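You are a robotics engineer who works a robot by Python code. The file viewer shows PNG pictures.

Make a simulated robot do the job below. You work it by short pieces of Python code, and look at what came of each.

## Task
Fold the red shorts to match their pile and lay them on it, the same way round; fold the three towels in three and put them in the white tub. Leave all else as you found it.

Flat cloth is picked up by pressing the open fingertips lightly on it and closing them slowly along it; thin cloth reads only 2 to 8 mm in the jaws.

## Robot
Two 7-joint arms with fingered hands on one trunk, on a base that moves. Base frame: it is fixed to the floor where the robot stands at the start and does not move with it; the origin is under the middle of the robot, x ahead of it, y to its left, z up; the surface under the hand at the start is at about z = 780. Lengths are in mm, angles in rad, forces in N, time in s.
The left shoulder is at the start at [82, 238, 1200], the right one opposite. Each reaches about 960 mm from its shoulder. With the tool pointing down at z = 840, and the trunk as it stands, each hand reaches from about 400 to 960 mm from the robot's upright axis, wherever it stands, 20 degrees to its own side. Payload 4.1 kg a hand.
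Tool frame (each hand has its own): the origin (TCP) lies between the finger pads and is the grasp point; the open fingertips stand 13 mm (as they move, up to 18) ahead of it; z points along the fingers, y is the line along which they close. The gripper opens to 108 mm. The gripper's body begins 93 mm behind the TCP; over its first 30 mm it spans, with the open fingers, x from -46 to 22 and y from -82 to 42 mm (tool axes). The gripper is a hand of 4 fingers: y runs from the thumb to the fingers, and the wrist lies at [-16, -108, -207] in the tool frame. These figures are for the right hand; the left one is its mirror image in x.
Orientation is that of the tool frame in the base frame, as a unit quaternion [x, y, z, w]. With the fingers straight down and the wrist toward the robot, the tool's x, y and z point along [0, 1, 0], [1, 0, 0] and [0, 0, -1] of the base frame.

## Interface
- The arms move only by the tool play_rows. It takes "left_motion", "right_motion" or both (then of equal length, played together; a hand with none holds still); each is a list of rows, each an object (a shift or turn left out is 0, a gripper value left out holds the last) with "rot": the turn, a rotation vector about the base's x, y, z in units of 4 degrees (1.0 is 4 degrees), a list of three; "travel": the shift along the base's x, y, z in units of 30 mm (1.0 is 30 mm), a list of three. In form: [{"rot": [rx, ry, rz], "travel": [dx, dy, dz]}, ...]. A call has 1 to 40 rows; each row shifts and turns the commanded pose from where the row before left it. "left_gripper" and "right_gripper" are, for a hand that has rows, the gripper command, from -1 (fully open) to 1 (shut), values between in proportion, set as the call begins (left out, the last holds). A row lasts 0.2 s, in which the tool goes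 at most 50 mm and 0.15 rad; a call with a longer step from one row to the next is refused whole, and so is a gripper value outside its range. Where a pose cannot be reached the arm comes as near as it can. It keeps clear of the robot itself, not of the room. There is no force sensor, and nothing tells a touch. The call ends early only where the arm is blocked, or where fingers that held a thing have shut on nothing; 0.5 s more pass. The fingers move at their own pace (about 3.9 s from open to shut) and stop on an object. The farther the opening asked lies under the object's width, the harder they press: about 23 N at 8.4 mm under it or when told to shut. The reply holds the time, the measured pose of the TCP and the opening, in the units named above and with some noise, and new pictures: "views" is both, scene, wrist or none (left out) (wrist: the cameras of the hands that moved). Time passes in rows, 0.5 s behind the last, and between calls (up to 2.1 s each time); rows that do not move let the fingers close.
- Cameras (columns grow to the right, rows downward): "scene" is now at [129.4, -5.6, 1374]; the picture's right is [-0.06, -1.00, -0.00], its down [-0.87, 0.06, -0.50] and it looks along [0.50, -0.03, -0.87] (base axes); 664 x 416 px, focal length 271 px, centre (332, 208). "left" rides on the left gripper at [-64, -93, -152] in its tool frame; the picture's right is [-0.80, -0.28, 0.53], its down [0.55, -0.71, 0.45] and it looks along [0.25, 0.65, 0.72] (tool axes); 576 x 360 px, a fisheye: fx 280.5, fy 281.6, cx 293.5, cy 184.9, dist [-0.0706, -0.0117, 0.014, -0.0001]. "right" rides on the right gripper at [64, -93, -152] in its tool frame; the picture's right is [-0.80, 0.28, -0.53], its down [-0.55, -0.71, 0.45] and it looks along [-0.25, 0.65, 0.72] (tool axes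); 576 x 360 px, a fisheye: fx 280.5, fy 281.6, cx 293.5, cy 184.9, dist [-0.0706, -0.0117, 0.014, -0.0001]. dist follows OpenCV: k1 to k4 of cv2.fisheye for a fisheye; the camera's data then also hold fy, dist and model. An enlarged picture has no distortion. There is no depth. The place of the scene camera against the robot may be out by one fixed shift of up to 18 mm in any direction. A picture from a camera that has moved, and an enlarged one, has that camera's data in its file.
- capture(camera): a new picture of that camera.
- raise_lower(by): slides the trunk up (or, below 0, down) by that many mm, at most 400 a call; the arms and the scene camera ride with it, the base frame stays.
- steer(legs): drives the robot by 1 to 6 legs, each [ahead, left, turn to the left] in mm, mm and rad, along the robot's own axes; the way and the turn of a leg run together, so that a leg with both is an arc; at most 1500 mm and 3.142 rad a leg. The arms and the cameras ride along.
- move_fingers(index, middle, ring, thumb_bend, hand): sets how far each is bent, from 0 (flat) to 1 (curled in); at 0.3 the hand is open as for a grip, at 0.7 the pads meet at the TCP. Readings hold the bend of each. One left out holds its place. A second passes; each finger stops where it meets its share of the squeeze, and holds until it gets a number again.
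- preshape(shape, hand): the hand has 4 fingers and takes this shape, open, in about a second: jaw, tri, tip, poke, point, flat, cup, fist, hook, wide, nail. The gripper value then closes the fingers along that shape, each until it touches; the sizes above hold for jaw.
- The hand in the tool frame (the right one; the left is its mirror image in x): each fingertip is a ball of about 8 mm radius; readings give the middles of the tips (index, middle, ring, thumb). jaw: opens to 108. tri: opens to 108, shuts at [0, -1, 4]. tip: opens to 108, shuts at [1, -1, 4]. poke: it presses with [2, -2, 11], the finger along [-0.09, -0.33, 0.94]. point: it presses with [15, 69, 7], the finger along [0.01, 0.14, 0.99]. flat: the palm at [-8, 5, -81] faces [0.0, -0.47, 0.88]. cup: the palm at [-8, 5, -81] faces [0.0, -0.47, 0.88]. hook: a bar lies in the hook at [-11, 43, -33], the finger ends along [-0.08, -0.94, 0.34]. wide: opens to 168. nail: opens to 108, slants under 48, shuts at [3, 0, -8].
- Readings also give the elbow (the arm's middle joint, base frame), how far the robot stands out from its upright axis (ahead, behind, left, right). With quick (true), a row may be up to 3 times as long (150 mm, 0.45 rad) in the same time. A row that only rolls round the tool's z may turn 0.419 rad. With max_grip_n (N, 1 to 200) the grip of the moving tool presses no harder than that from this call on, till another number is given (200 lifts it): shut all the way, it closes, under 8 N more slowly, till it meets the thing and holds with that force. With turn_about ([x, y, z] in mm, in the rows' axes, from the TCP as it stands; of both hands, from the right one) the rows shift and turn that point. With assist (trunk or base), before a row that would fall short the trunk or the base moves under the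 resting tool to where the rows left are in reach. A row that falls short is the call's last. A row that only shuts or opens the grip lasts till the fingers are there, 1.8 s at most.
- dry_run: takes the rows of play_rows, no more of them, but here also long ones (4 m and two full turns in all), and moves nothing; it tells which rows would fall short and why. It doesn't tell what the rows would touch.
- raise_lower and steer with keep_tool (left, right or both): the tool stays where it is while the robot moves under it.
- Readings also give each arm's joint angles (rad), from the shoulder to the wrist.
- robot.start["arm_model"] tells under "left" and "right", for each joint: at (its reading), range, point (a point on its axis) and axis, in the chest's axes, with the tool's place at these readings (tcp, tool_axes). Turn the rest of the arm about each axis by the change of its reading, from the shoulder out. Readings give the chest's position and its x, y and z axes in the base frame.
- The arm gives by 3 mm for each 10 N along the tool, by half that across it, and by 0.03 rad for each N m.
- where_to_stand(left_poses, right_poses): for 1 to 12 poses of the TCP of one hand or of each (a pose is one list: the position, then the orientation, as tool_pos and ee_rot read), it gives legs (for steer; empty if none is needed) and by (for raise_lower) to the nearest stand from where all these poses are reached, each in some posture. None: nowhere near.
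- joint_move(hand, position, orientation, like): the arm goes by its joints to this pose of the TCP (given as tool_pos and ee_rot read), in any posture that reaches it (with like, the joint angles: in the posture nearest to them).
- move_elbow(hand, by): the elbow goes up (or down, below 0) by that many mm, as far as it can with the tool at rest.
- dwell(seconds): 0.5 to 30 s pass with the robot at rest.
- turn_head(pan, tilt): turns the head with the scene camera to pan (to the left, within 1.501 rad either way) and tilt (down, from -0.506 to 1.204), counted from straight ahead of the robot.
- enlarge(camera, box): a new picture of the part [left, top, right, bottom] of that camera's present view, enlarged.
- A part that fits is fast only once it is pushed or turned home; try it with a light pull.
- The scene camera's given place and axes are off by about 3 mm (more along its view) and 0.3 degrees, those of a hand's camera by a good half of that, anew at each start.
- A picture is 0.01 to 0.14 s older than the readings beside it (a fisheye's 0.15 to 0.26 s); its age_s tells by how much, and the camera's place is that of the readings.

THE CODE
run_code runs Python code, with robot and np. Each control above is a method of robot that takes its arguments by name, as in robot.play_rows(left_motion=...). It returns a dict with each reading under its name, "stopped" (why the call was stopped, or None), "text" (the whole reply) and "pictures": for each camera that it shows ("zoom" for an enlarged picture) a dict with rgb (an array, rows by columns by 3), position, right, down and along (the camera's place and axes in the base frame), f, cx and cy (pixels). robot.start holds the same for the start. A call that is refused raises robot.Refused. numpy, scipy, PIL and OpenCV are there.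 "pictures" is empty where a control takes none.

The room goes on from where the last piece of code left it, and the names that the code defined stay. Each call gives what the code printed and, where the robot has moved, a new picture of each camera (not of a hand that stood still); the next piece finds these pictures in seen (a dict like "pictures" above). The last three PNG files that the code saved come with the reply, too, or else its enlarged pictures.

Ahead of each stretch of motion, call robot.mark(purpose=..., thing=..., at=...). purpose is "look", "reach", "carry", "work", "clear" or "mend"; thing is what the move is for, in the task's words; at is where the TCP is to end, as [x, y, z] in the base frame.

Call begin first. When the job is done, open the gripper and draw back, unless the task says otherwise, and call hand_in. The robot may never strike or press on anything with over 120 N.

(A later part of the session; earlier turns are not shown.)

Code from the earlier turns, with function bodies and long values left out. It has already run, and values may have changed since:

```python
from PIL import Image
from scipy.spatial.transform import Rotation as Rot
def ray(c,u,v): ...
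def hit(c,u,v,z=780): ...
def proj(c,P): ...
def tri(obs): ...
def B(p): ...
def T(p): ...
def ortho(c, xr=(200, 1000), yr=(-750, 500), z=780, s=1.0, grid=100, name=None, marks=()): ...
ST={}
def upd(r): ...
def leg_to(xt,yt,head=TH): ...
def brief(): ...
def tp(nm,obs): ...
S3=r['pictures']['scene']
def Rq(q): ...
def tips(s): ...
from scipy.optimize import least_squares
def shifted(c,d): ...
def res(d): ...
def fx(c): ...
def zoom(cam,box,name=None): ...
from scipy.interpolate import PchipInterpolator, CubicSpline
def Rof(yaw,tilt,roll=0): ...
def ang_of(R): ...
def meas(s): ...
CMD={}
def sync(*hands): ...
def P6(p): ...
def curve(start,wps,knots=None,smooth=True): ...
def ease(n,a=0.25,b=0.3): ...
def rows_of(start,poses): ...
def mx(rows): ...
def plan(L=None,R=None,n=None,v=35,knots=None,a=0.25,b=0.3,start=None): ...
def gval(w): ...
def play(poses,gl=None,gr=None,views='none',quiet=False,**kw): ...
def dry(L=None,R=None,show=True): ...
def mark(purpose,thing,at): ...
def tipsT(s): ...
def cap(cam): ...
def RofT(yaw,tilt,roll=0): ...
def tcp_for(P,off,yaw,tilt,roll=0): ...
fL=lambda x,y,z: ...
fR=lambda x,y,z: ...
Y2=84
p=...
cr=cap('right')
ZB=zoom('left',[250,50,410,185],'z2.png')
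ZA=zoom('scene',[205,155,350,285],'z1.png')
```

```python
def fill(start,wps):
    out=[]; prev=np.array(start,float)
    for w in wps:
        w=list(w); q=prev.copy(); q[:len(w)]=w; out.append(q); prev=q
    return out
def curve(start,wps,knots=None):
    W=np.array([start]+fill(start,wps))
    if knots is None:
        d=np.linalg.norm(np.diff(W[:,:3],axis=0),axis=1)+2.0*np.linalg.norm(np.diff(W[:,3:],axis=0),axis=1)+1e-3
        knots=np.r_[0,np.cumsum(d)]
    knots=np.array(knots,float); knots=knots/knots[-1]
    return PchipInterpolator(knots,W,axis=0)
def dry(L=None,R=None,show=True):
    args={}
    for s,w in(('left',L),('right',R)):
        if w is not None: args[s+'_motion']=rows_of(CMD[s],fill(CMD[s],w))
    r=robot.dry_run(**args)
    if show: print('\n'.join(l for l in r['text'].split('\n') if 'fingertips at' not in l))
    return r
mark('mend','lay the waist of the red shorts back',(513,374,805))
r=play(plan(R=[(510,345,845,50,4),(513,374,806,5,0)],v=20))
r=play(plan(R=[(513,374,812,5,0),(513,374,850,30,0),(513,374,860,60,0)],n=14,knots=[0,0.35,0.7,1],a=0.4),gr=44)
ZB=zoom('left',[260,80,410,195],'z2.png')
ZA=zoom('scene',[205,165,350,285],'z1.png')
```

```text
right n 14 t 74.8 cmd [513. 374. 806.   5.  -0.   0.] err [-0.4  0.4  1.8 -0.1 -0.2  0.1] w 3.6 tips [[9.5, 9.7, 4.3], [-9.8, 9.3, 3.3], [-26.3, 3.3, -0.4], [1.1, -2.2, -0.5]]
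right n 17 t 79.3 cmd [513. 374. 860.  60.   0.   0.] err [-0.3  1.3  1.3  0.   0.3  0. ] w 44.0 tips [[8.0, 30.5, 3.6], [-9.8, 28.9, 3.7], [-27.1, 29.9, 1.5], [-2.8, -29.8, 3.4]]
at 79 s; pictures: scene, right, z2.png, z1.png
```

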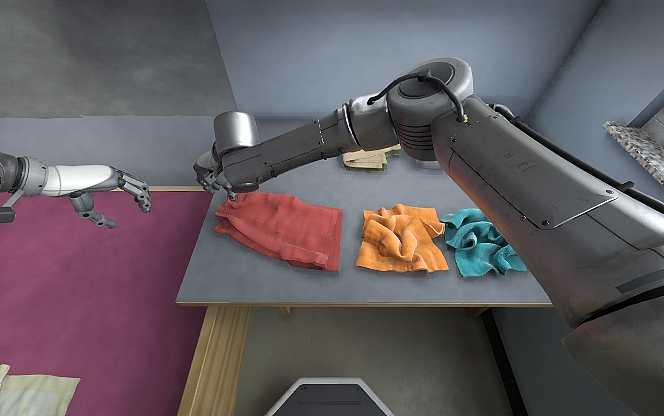

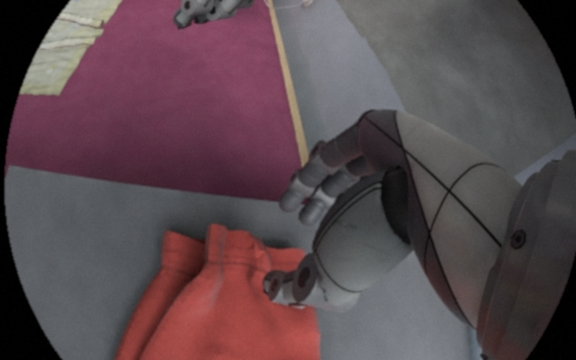

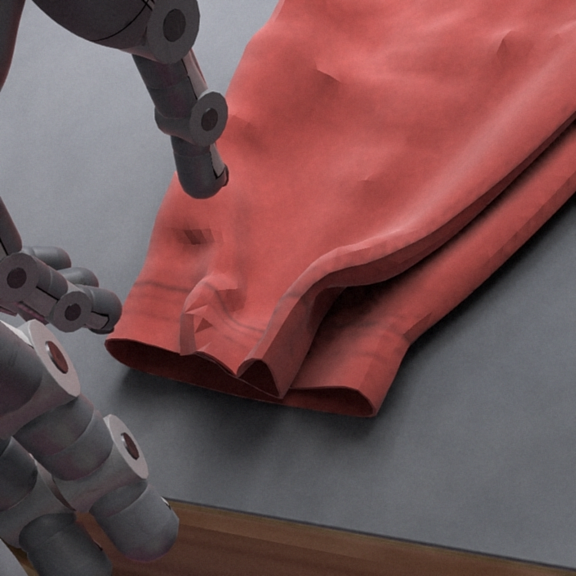

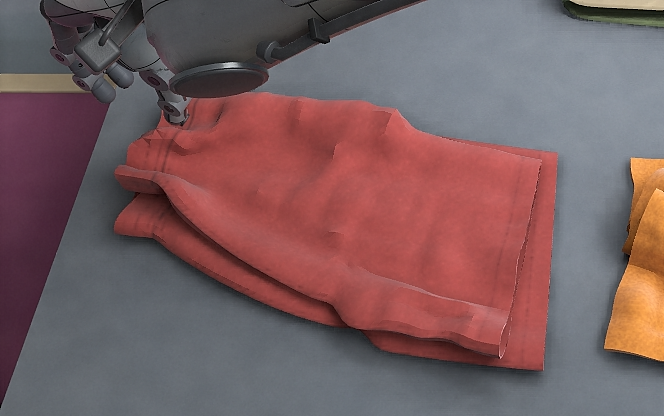

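```python
cr=cap('right')
ZC=zoom('right',[140,200,340,330],'z3.png')
for p in [(130,367),(200,386),(283,402),(370,417)]: print('bottom edge',T(hit(ZB,*p,782.5)).round())
tp('bottom near corner',[(ZB,372,415),(ZA,115,233)])
tp('flange tip',[(ZB,258,360),(ZA,118,168)])
ortho(cr,xr=(400,620),yr=(260,460),z=800,s=3,grid=20,name='o1.png')
ortho(ZA,xr=(280,640),yr=(0,460),z=800,s=2,grid=50,name='o2.png')
```

```text
bottom edge [564. 385. 782.]
bottom edge [522. 392. 782.]
bottom edge [480. 397. 782.]
bottom edge [442. 400. 782.]
bottom near corner [442.1 400.1 784.3] [1.2 1.2]
flange tip [478.3 396.8 815.4] [2.8 2.8]
at 79 s; pictures: z3.png, o1.png, o2.png
```

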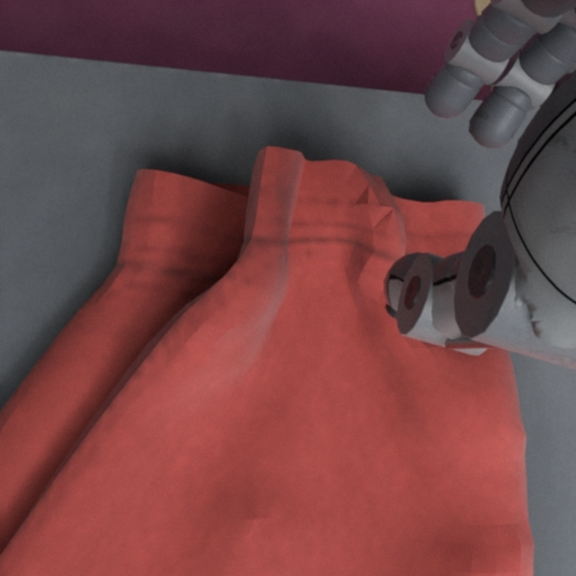

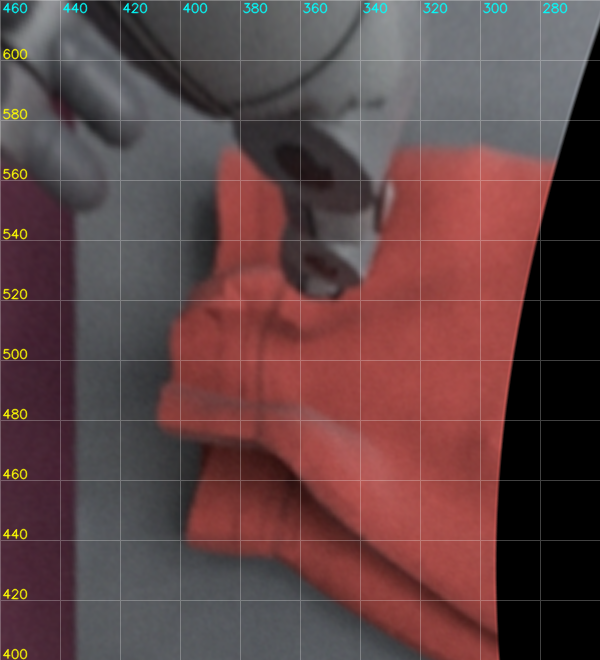

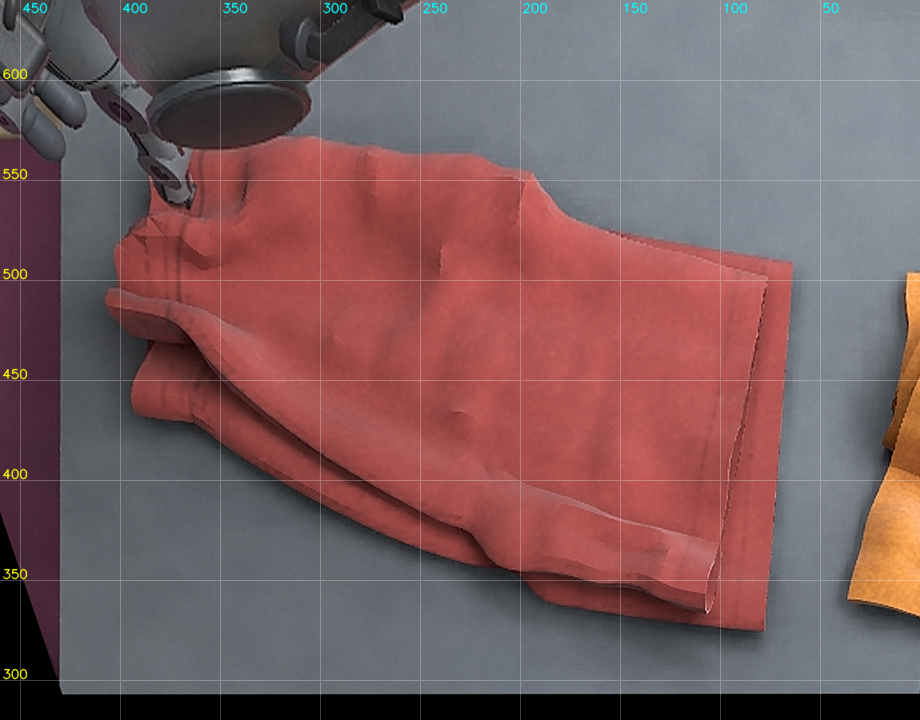

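```python
mark('reach','the waistband of the red shorts',(507,377,792))
r=play(plan(R=[(508,378,825,83,-3),(507,377,792,83,-3)],v=14,b=0.5),gr=50)
mark('work','fold the red shorts across',(470,62,830))
r=play(plan(R=[(507,377,792.5)],n=10),gr=0)
ZB=zoom('left',[260,80,410,195],'z2.png')
r=play(plan(R=[(506,366,822,83,0),(503,345,848,83,4)],v=14,b=0.2))
ZB=zoom('left',[250,60,410,195],'z3.png')
ZA=zoom('scene',[205,155,350,285],'z1.png')
```

```text
right n 8 t 81.2 cmd [507. 377. 792.  83.  -3.   0.] err [ 0.1  1.3  2.5  0.  -0.   0.3] w 49.2 tips [[8.3, 32.4, 3.9], [-10.0, 32.4, 4.0], [-26.7, 33.0, 0.7], [-3.1, -33.9, 2.6]]
right n 10 t 86.0 cmd [507.  377.  792.5  83.   -3.    0. ] err [-0.4 -0.   2.5  0.  -0.2  0.3] w 0.0 tips [[9.1, 0.3, 3.4], [-13.7, -0.6, 3.5], [-26.9, -1.3, 0.0], [0.0, -15.4, 2.2]]
right n 6 t 87.7 cmd [503. 345. 848.  83.   4.   0.] err [-0.3  0.8  1.6  0.  -0.1  0. ] w 0.0 tips [[8.7, -0.5, 4.0], [-13.7, -0.6, 3.5], [-26.9, -1.3, 0.0], [0.0, -15.4, 2.2]]
at 88 s; pictures: scene, right, z2.png, z3.png, z1.png
```

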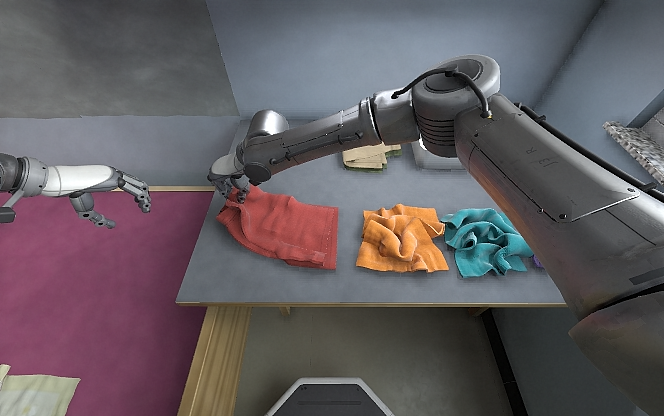

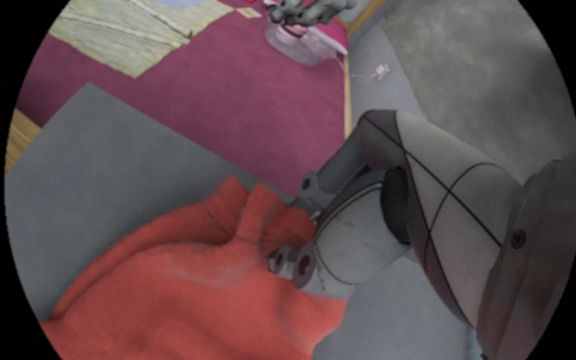

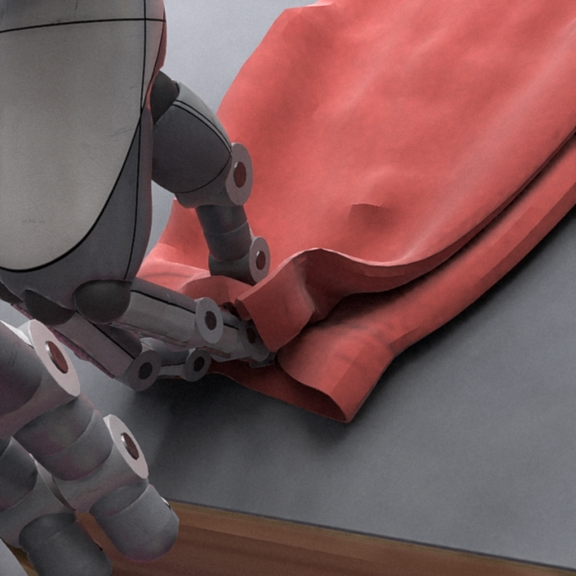

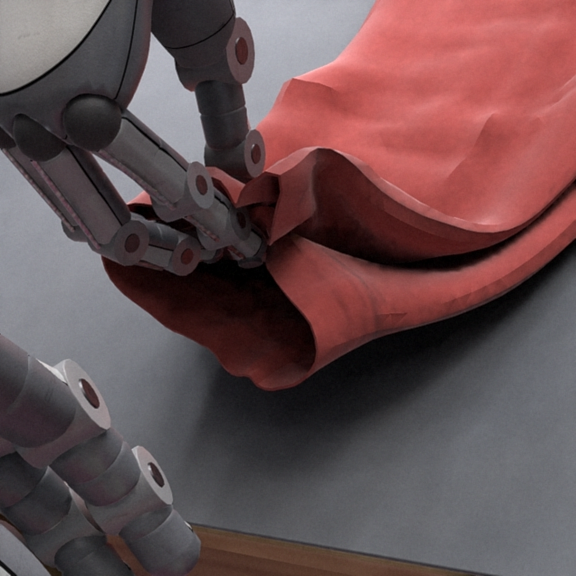

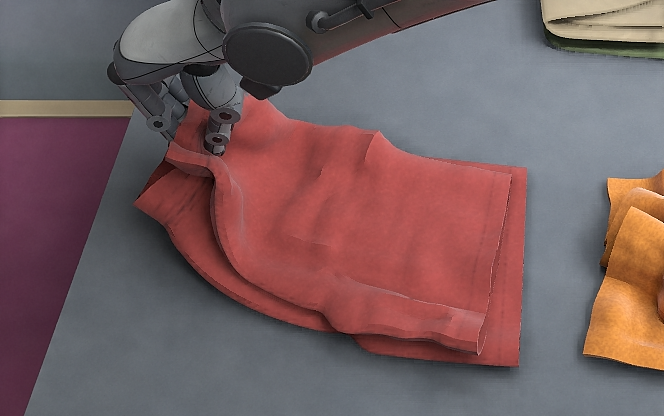

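```python
r=play(plan(R=[(497,290,893,83,10),(490,220,915,83,18),(483,155,888,83,26),(478,110,850,83,30)],v=22,a=0.15,b=0.3)); brief()
ZB=zoom('left',[290,0,480,170],'z3.png')
ZA=zoom('scene',[225,155,370,285],'z1.png')
```

```text
right n 16 t 91.6 cmd [478. 110. 850.  83.  30.   0.] err [-0.5  0.1  1.9 -0.1 -0.2  0.2] w 0.0 tips [[9.5, 1.4, 3.7], [-13.9, -1.8, 4.5], [-26.9, -1.3, 0.0], [0.1, -14.4, 2.1]]
t 91.6 stopped None base(T) [-88. 102.] head -0.002 chest z 1195.6
left T [399.  530.2 920.6] w 51.2 elbow [  56.  700. 1322.] q [1.703, 1.798, -2.168, 2.204, 1.785, -0.365, -0.339]
right T [477.5 110.1 851.9] w 0.0 elbow [ 334. -321. 1195.] q [1.391, 0.852, -1.97, 1.897, 1.197, 0.3, 0.08]
at 92 s; pictures: scene, right, z3.png, z1.png
```

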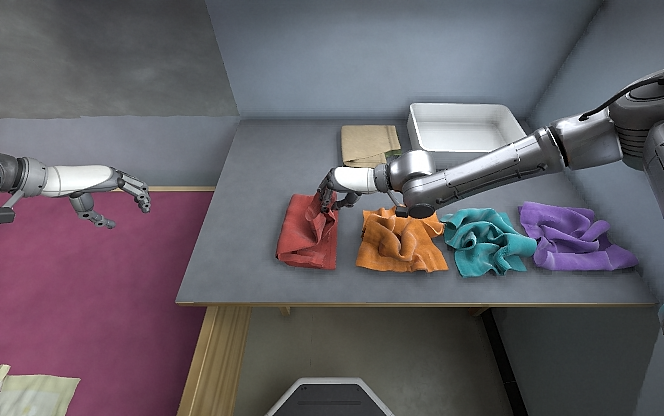

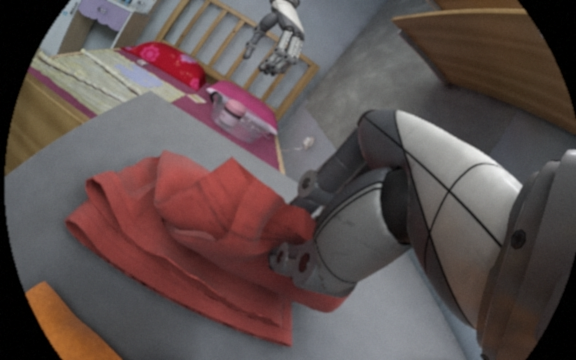

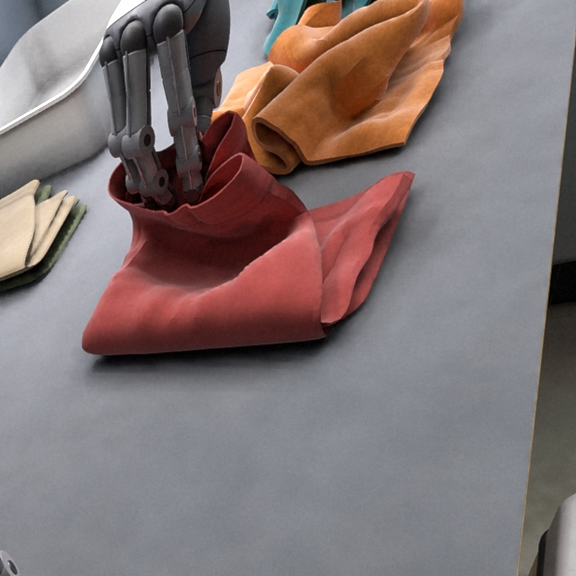

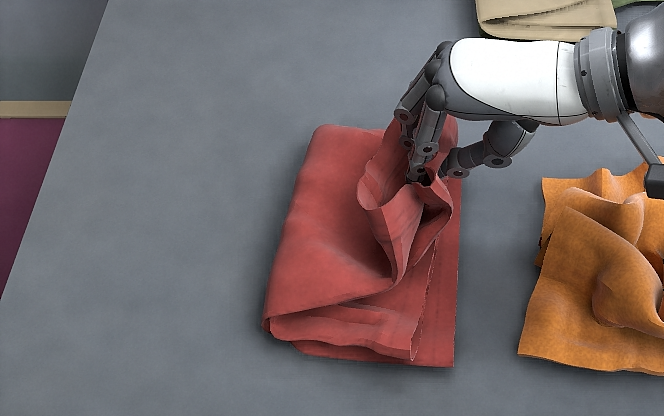

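```python
ortho(ZA,xr=(280,640),yr=(-60,300),z=795,s=2,grid=50,name='o1.png')
tp('fold far',[(ZA,314,130),(ZB,84,345)])
tp('fold near',[(ZA,264,325),(ZB,325,335)])
tp('hem near',[(ZA,454,366),(ZB,414,175)])
```

```text
fold far [553.4 205.  802.1] [1.5 1.5]
fold near [364.9 228.3 789.7] [4.4 4.4]
hem near [333.   83.7 788.6] [3.2 3.2]
at 92 s; pictures: o1.png
```

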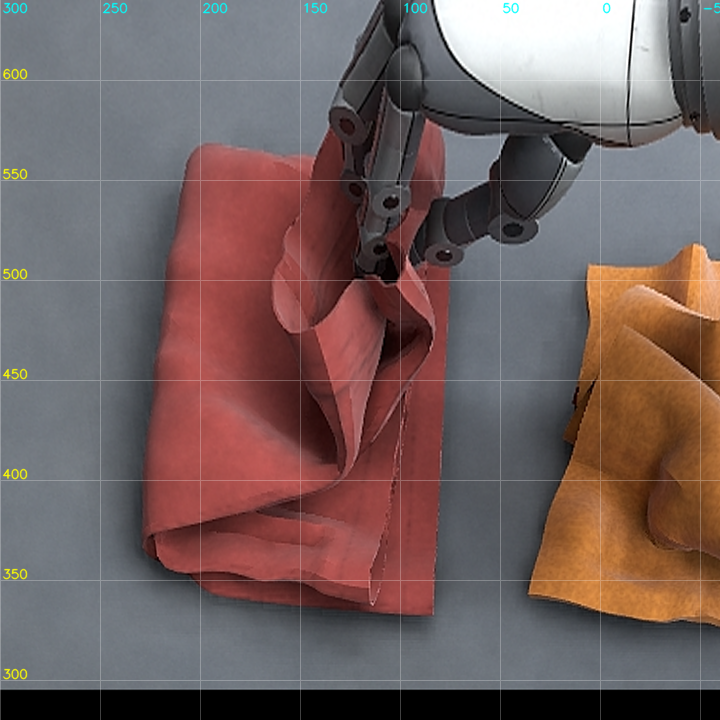

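```python
r=play(plan(R=[(474,85,838,83,36),(472,68,827,83,40)],v=14))
ZA=zoom('scene',[245,155,390,285],'z1.png')
ZB=zoom('left',[290,0,480,150],'z2.png')
```

```text
right n 5 t 93.1 cmd [472.  68. 827.  83.  40.   0.] err [-1.  -0.2  2.2 -0.1 -0.1  0.3] w 0.0 tips [[9.3, 2.2, 4.0], [-14.0, -0.1, 4.3], [-26.9, -1.3, 0.0], [-0.3, -13.2, 2.0]]
at 93 s; pictures: scene, right, z1.png, z2.png
```

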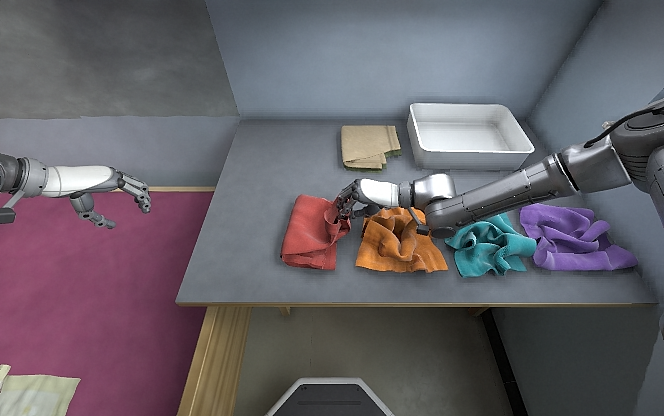

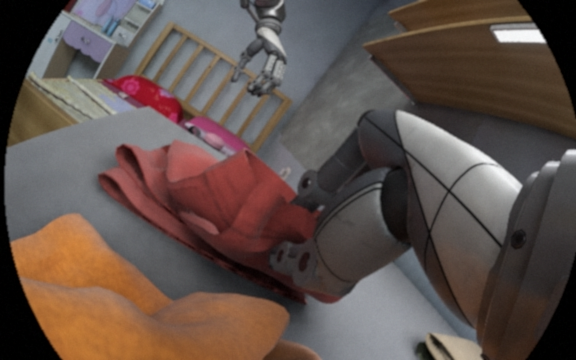

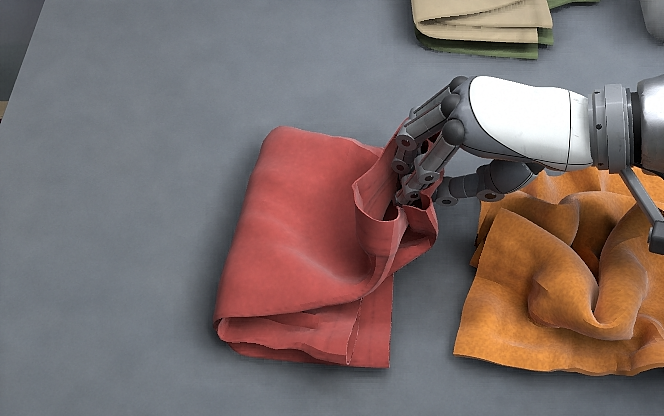

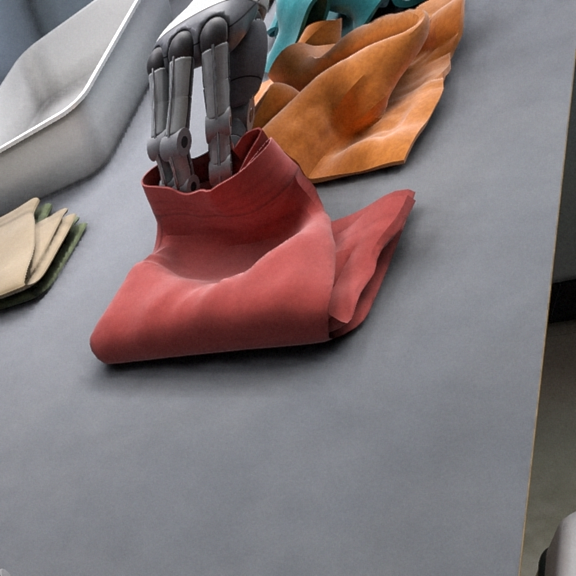

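```python
mark('clear','the red shorts',(470,20,900))
f=lambda x,y,z,t,o=23: tcp_for((x,y,z),(0,o,4),83,t)
p1=plan(R=[f(472,68,832,32)],n=5,a=0.3,b=0)
p2=plan(R=[f(469,42,822,18),f(467,20,822,10),f(468,10,850,5),f(475,20,900,0)],v=16,a=0.05,start={'right':p1['right'][-1]})
r=play({'right':np.vstack([p1['right'],p2['right']])},gr=30)
ZA=zoom('scene',[245,155,390,285],'z1.png')
ZB=zoom('left',[290,0,480,150],'z2.png')
```

```text
right n 18 t 97.5 cmd [472.2  -2.8 904.   83.    0.    0. ] err [-0.1 -0.4  2.4 -0.1 -0.   0.1] w 29.6 tips [[9.7, 22.5, 3.9], [-8.3, 23.3, 3.7], [-28.3, 23.4, -0.1], [-1.5, -23.0, 2.2]]
at 98 s; pictures: scene, right, z1.png, z2.png
```

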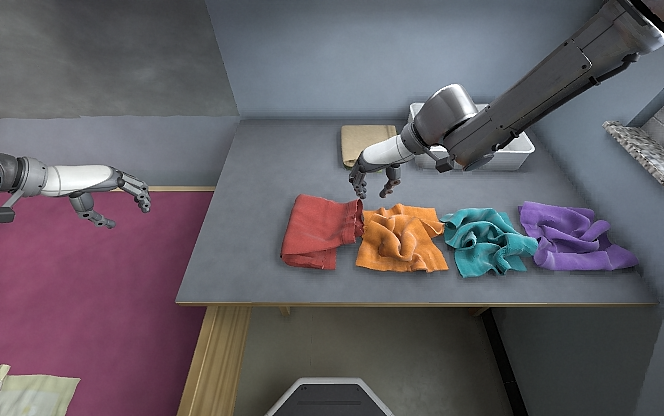

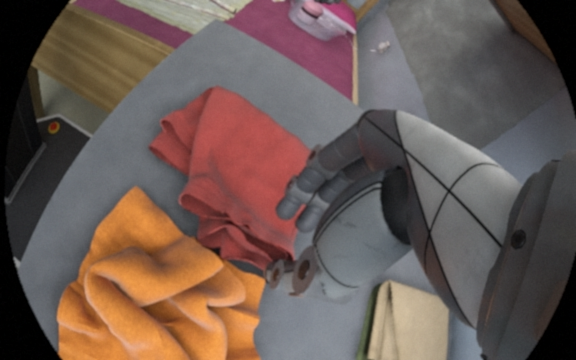

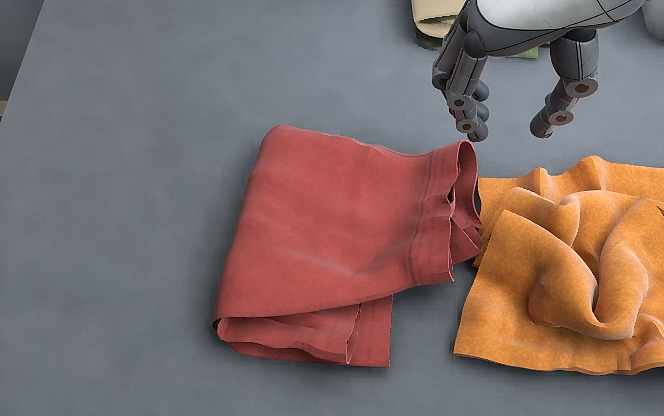

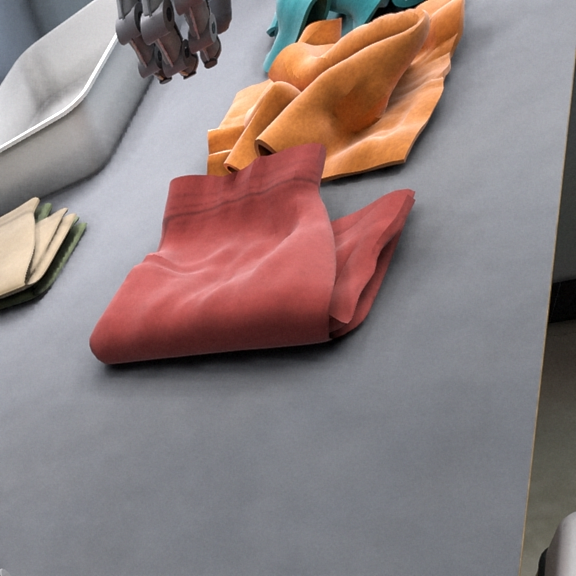

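```python
brief()
ZC=zoom('right',[140,75,320,285],'z3.png')
ortho(ZA,xr=(280,640),yr=(-60,300),z=805,s=2,grid=50,name='o1.png')
tp('fold far',[(ZA,272,128),(ZB,93,345)])
tp('fold near',[(ZA,215,322),(ZB,328,335)])
tp('waist near top',[(ZA,453,281),(ZB,325,148)])
tp('waist far top',[(ZA,463,141),(ZB,170,181)])
tp('hem near',[(ZA,388,366),(ZB,414,193)])
```

```text
t 97.5 stopped None base(T) [-88. 102.] head -0.002 chest z 1195.2
left T [399.  529.9 920.9] w 51.2 elbow [  56.  700. 1321.] q [1.703, 1.799, -2.168, 2.204, 1.784, -0.367, -0.337]
right T [472.1  -3.3 906.4] w 29.6 elbow [ 321. -261. 1387.] q [1.991, 0.819, -2.559, 2.019, 0.96, 0.251, 0.581]
fold far [551.5 185.  804.5] [2.8 2.8]
fold near [364.8 216.1 793.9] [4.4 4.4]
waist near top [391.9  35.2 814.6] [1.3 1.3]
waist far top [516.2  21.2 830.8] [1.6 1.6]
hem near [332.5  85.  789.6] [2.9 2.9]
at 98 s; pictures: z3.png, o1.png
```

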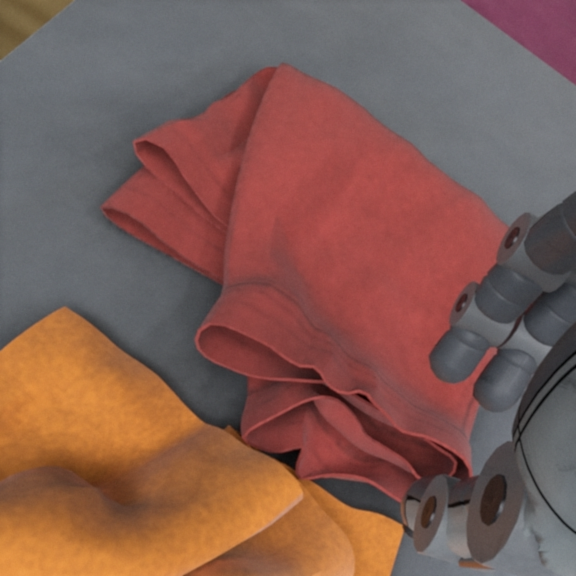

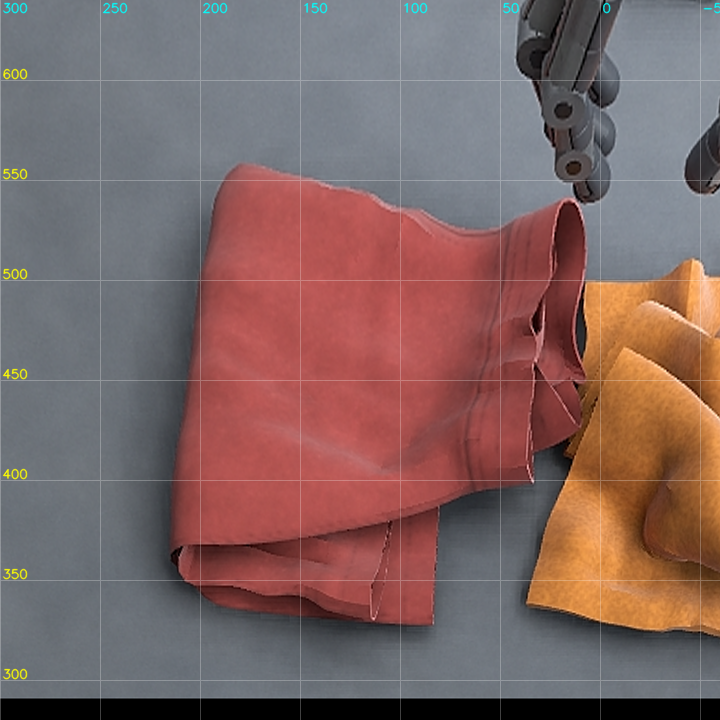

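```python
def pose7(p): return B(p[:3]).tolist()+Rot.from_matrix(Rof(*p[3:])).as_quat().tolist()
def stand(L=None,R=None):
    a={}
    if L: a['left_poses']=[pose7(P6(p)) for p in L]
    if R: a['right_poses']=[pose7(P6(p)) for p in R]
    r=robot.where_to_stand(**a); print(r['text'][:400]); return r
stand(L=[(450,190,805,-98,28),(450,60,985,-95,35),(760,-80,990,-90,35),(760,35,835,-90,45)])
stand(L=[(450,190,805,-83,28),(450,60,985,-80,35),(760,-80,990,-75,35),(760,35,835,-75,45)])
Zu=zoom('scene',[200,280,560,416],'z1.png')
for p in [(290,315),(276,307),(474,316),(490,308),(300,378),(360,378),(268,416),(395,416),(253,308),(233,416)]:
    print(p,[T(hit(fx(S3),*p,z)).round()[:2] for z in (0,300,600)])
```

```text
legs: [[225.0, -75.0, 0.0]]
by: -100.0
legs: [[225.0, -75.0, 0.0]]
by: 0.0
(290, 315) [array([466., 299.]), array([376., 254.]), array([287., 209.])]
(276, 307) [array([505., 374.]), array([407., 312.]), array([309., 251.])]
(474, 316) [array([ 460., -612.]), array([ 372., -460.]), array([ 284., -308.])]
(490, 308) [array([ 499., -706.]), array([ 403., -533.]), array([ 306., -361.])]
(300, 378) [array([200., 230.]), array([168., 200.]), array([136., 170.])]
(360, 378) [array([199., -31.]), array([168.,  -5.]), array([136.,  21.])]
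(268, 416) [array([ 68., 350.]), array([ 65., 294.]), array([ 62., 238.])]
(395, 416) [array([  68., -165.]), array([  65., -109.]), array([ 62., -54.])]
(253, 308) [array([500., 489.]), array([403., 403.]), array([307., 316.])]
(233, 416) [array([ 68., 492.]), array([ 65., 405.]), array([ 62., 318.])]
at 98 s; pictures: scene, z1.png
```

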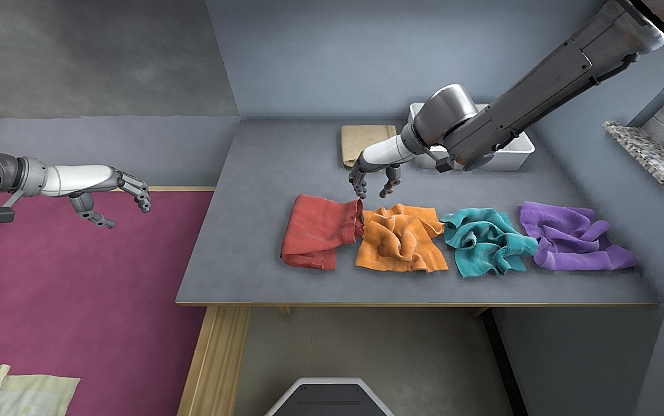

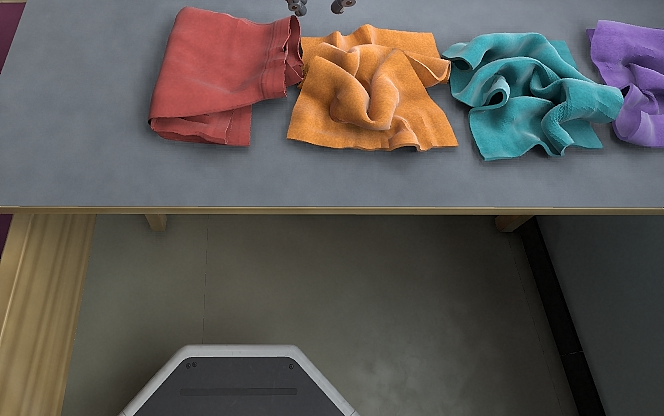

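```python
AM=robot.start['arm_model']
def fk(s,q):
    m=AM[s]; R=np.eye(3); t=np.zeros(3); pts=[]
    for i in range(7):
        a=np.array(m['axis'][i]); p=np.array(m['point'][i]); pts.append(R@p+t)
        Ri=Rot.from_rotvec(a/np.linalg.norm(a)*(q[i]-m['at'][i])).as_matrix()
        t=t+R@(p-Ri@p); R=R@Ri
    return R@np.array(m['tcp'])+t,R@np.array(m['tool_axes']).T,pts
def ik(s,p,base,dz=0,q0=None,tries=6):
    p=P6(p); tgt=p[:3]-np.array([base[0]+4,base[1]+2,1196+dz]); Rt=RofT(*p[3:])
    lo,hi=np.array(AM[s]['range']).T; lo=lo+0.04; hi=hi-0.04
    q0=np.array(q0 if q0 is not None else AM[s]['at']); best=None; rng=np.random.default_rng(0)
    for k in range(tries):
        qi=np.clip(q0+(rng.normal(0,0.7,7) if k else 0),lo+1e-3,hi-1e-3)
        def f(q):
            x,R,_=fk(s,q); return np.r_[x-tgt,200*Rot.from_matrix(R@Rt.T).as_rotvec(),0.3*(q-q0)]
        o=least_squares(f,qi,bounds=(lo,hi),max_nfev=60); e=np.linalg.norm(o.fun[:6])
        if best is None or e<best[0]: best=(e,o.x)
        if e<1: break
    return best
print(fk('left',ST['left_joint angles'])[0]+[-84,104,1196],meas('left'))
for xb in (-88,-30,20,70):
  for yaw in (-90,-75):
    print(xb,yaw,[ (round(e,0),round(q[3],2),round(q[5],2)) for e,q in [ik('left',p,(xb,60),tries=3) for p in [(450,190,805,yaw-8,28),(760,-80,990,yaw,35),(760,35,835,yaw,45)]]])
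dry(L=[(450,190,805,-90,28),(450,60,985,-88,35),(760,-80,990,-82,35),(760,35,835,-82,45)])
Zr=zoom('right',[0,60,120,300],'z1.png')
```

```text
[399.54274184 531.1185599  924.83918605] [ 3.98962870e+02  5.29881428e+02  9.20900000e+02 -4.48269314e+01
  1.13863322e-01 -1.27151363e-02]
-88 -90 [(np.float64(0.0), np.float64(1.7), np.float64(-1.21)), (np.float64(47.0), np.float64(0.36), np.float64(-1.12)), (np.float64(69.0), np.float64(0.36), np.float64(-1.19))]
-88 -75 [(np.float64(0.0), np.float64(1.88), np.float64(-0.78)), (np.float64(13.0), np.float64(0.36), np.float64(-0.97)), (np.float64(34.0), np.float64(0.37), np.float64(1.02))]
-30 -90 [(np.float64(0.0), np.float64(1.9), np.float64(-1.0)), (np.float64(10.0), np.float64(0.36), np.float64(-1.25)), (np.float64(33.0), np.float64(0.36), np.float64(-1.33))]
-30 -75 [(np.float64(0.0), np.float64(2.07), np.float64(-0.73)), (np.float64(0.0), np.float64(0.99), np.float64(-0.97)), (np.float64(0.0), np.float64(0.53), np.float64(-1.18))]
20 -90 [(np.float64(0.0), np.float64(2.06), np.float64(-0.93)), (np.float64(0.0), np.float64(0.96), np.float64(-1.22)), (np.float64(3.0), np.float64(0.36), np.float64(-1.44))]
20 -75 [(np.float64(0.0), np.float64(2.21), np.float64(-0.71)), (np.float64(0.0), np.float64(1.32), np.float64(-0.83)), (np.float64(0.0), np.float64(1.08), np.float64(-1.0))]
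70 -90 [(np.float64(0.0), np.float64(2.21), np.float64(-0.91)), (np.float64(0.0), np.float64(1.31), np.float64(-1.02)), (np.float64(0.0), np.float64(1.01), np.float64(-1.23))]
70 -75 [(np.float64(0.0), np.float64(2.34), np.float64(-0.55)), (np.float64(0.0), np.float64(1.56), np.float64(-0.89)), (np.float64(0.0), np.float64(1.36), np.float64(-0.81))]
left hand would fall short: row 3, 4 (row 3: the arm is stretched; short by 59.0 mm and 0.017 rad; no clear posture reaches the last pose from here; it does with the base 100.0 mm ahead and 0.0 to the left and the trunk moved by -150.0; with assist the robot looks for a place from which the rows are in reach)
at 98 s; pictures: scene, z1.png
```

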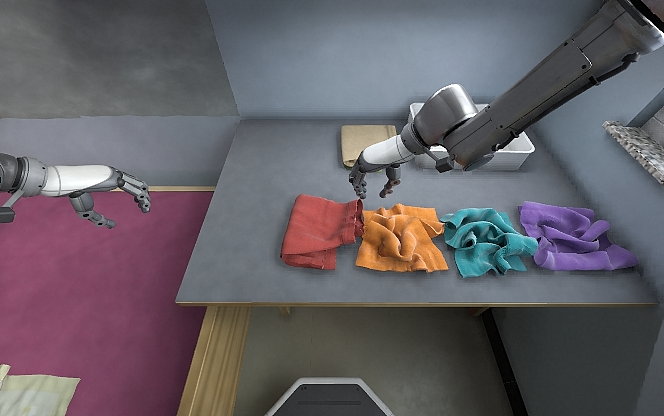

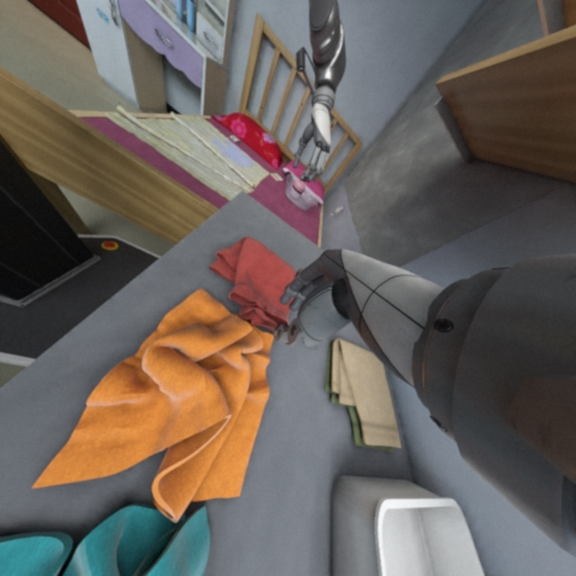

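```python
for p in [(100,260),(22,302)]: print([T(hit(Zr,*p,z)).round() for z in (250,350)])
mark('reach','the folded red shorts',(450,190,805))
r=upd(robot.steer(legs=[leg_to(40,65)])); sync(); brief()
YL=-90
th=lambda x,y,z,yaw,t,o=31: tcp_for((x,y,z),(0,-o,3),yaw,t)
G0=th(452,219,790,YL,28); print(G0)
Lw=[(490,330,895,-72,14),G0+[0,6,45,0,0,0]]
Rw=[(550,-170,925,50,0),(500,-290,930,20,0)]
dry(L=Lw+[G0,(450,60,985,-88,35),(760,-80,990,-82,35),(760,35,835,-82,45)],R=Rw+[Rw[-1]]*4)
```

```text
[array([-150.,  219.,  250.]), array([-82., 181., 350.])]
[array([-165.,  -10.,  250.]), array([-96., -20., 350.])]
t 99.4 stopped None base(T) [36. 67.] head 0.0 chest z 1195.2
left T [527.4 493.9 919.9] w 51.2 elbow [ 184.  664. 1321.] q [1.703, 1.798, -2.168, 2.204, 1.784, -0.365, -0.337]
right T [601.8 -38.3 905.5] w 29.6 elbow [ 451. -295. 1386.] q [1.991, 0.817, -2.559, 2.019, 0.962, 0.251, 0.583]
[452.         193.03703931 807.20246122 -90.          28.
   0.        ]
every row is in reach
at 99 s; pictures: scene, right, left
```

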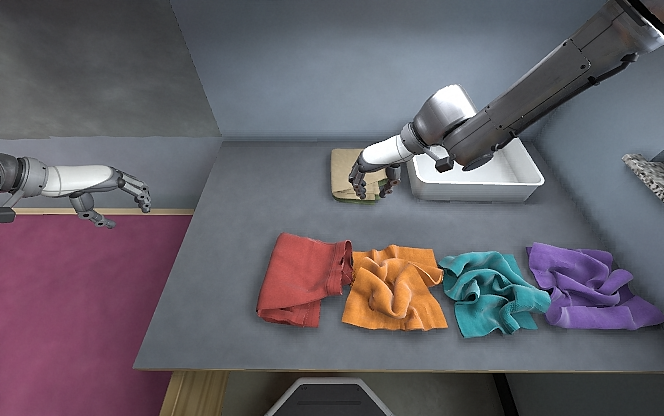

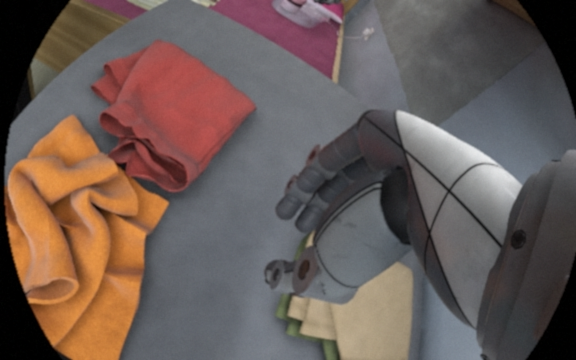

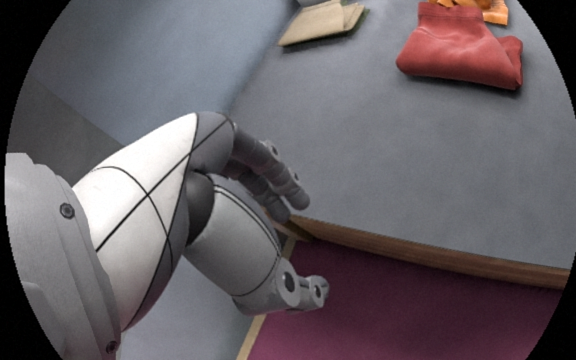

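```python
S4=cap('scene')
Zo4=zoom('scene',[330,235,460,340],'z1.png')
Zt4=zoom('scene',[430,240,560,345],'z2.png')
Zp4=zoom('scene',[515,232,664,340],'z3.png')
ZA=zoom('scene',[240,220,380,335])
cr4=cap('right')
im=ortho(ZA,xr=(280,640),yr=(-60,300),z=800,s=2,grid=50)
Image.fromarray(im).save('o1.png')
```

```text
at 99 s; pictures: z2.png, z3.png, o1.png
```

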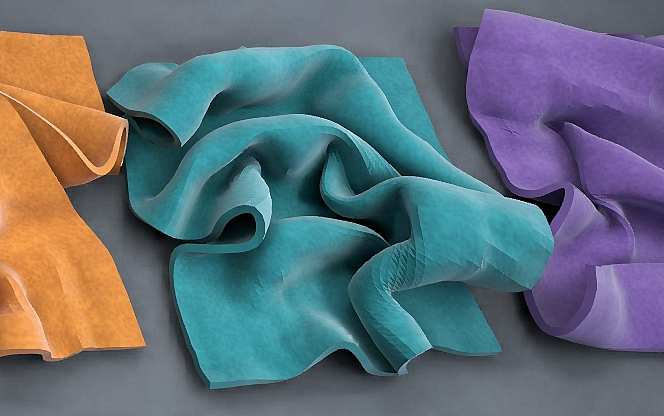

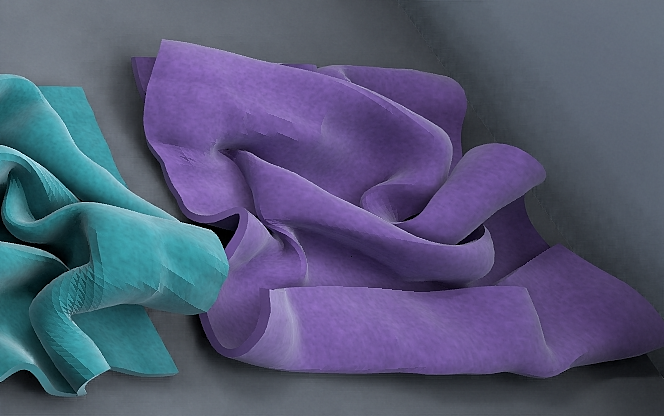

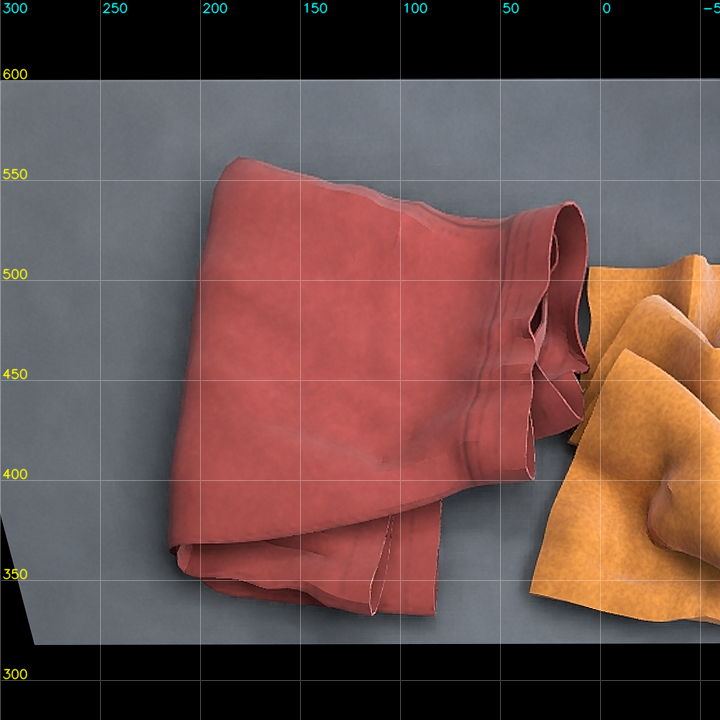

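```python
YL=-93
G0=th(455,221,790,YL,26); print(G0)
Lw=[(490,330,895,-74,14),G0+[0,8,38,0,0,0]]
Rw=[(550,-170,925,50,0),(500,-290,930,20,0)]
r=play(plan(L=Lw,R=Rw,v=36,knots=[0,0.55,1],b=0.4),gl=46,gr=46); brief()
ZB=zoom('left',[220,130,420,340],'z2.png')
```

```text
[453.6106111  194.48888043 806.28588769 -93.          26.
   0.        ]
left n 12 t 102.9 cmd [453.6 202.5 844.3 -93.   26.   -0. ] err [-1.2 -0.2  0.   0.3 -0.2 -0.1] w 47.2 tips [[-9.5, 31.3, 3.9], [10.2, 30.4, 4.6], [27.7, 31.4, -0.5], [2.1, -31.2, 3.2]]
right n 12 t 102.9 cmd [ 5.0e+02 -2.9e+02  9.3e+02  2.0e+01  0.0e+00  3.0e-01] err [-1.   0.8  0.7 -0.1  0.1  0.1] w 44.0 tips [[8.6, 30.2, 4.5], [-9.1, 30.5, 4.2], [-28.0, 30.5, -0.2], [-3.0, -30.4, 3.2]]
t 102.9 stopped None base(T) [36. 67.] head 0.0 chest z 1195.3
left T [452.4 202.2 844.3] w 47.2 elbow [ 322.  630. 1174.] q [0.986, 1.293, -1.433, 2.208, 2.457, -0.401, -1.424]
right T [ 499.  -289.2  930.7] w 44.0 elbow [ 176. -538. 1305.] q [1.412, 1.817, -2.053, 2.475, 0.433, -0.527, 1.237]
at 103 s; pictures: scene, right, left, z2.png
```

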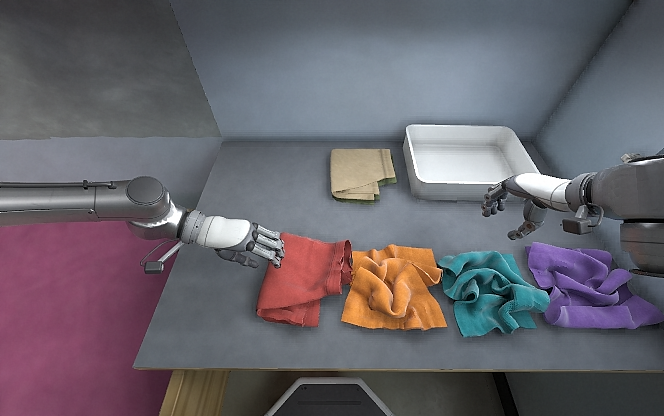

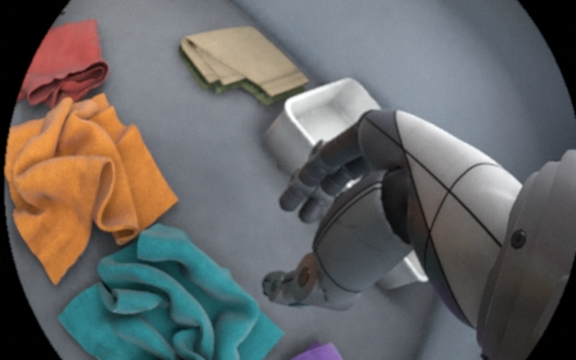

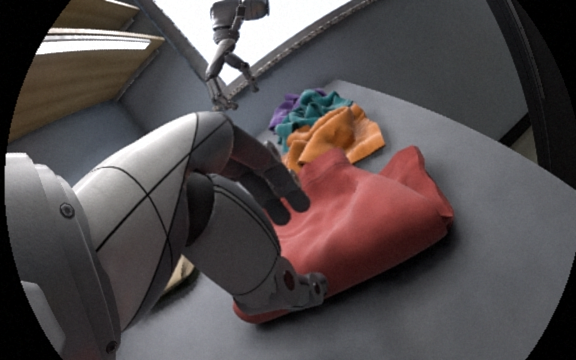

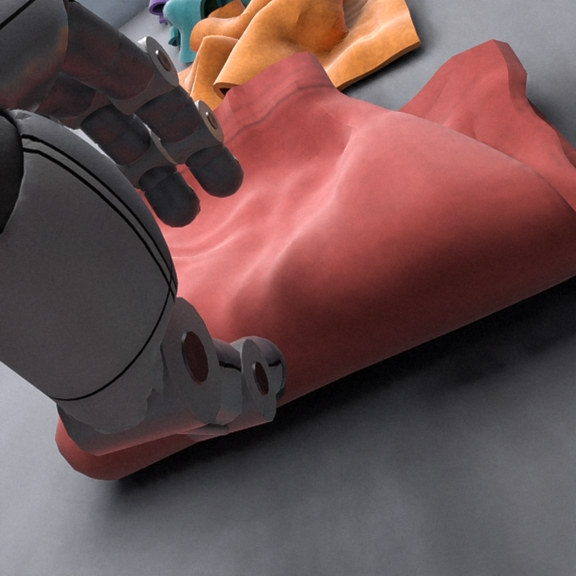

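```python
G1=th(454,205,790.5,YL,26)
r=play(plan(L=[G0+[0,2,2,0,0,0],G1],v=12,b=0.3))
mark('carry','the folded red shorts to their pile',(760,35,835))
G2=th(453,182,790,YL,26,o=15); print(G2)
p=plan(L=[G2],n=6,a=0.1,b=0.1); p['left']=np.vstack([p['left']]+[G2]*3)
r=play(p,gl=0)
ZB=zoom('left',[220,130,420,340],'z2.png')
r=play(plan(L=[(452,160,835,YL,28),(450,140,870,YL,30)],v=14,b=0.2))
ZB=zoom('left',[220,110,460,360],'z3.png')
ZA=zoom('scene',[230,210,380,335],'z1.png')
```

```text
left n 8 t 104.9 cmd [452.6 178.5 806.8 -93.   26.    0. ] err [-1.4  0.3  0.3  0.5 -0.2 -0.1] w 47.6 tips [[-9.5, 31.3, 3.9], [10.2, 30.4, 4.6], [27.7, 31.4, -0.5], [2.1, -31.2, 3.2]]
[452.36323903 169.84987692 799.27194934 -93.          26.
   0.        ]
left n 9 t 107.1 cmd [452.4 169.8 799.3 -93.   26.    0. ] err [-0.4  0.   3.3  0.3 -0.3  0. ] w 0.8 tips [[-9.3, 5.3, 5.4], [8.9, 5.2, 4.5], [27.2, 2.0, -0.1], [0.8, -19.7, 3.6]]
left n 7 t 109.2 cmd [450. 140. 870. -93.  30.   0.] err [-0.9  0.3  0.4 -0.1  0.1  0.3] w 0.0 tips [[-9.6, 4.3, 6.1], [7.0, 4.9, 4.7], [27.4, 2.4, 0.9], [0.0, -15.2, 4.2]]
at 110 s; pictures: scene, left, z2.png, z3.png, z1.png
```

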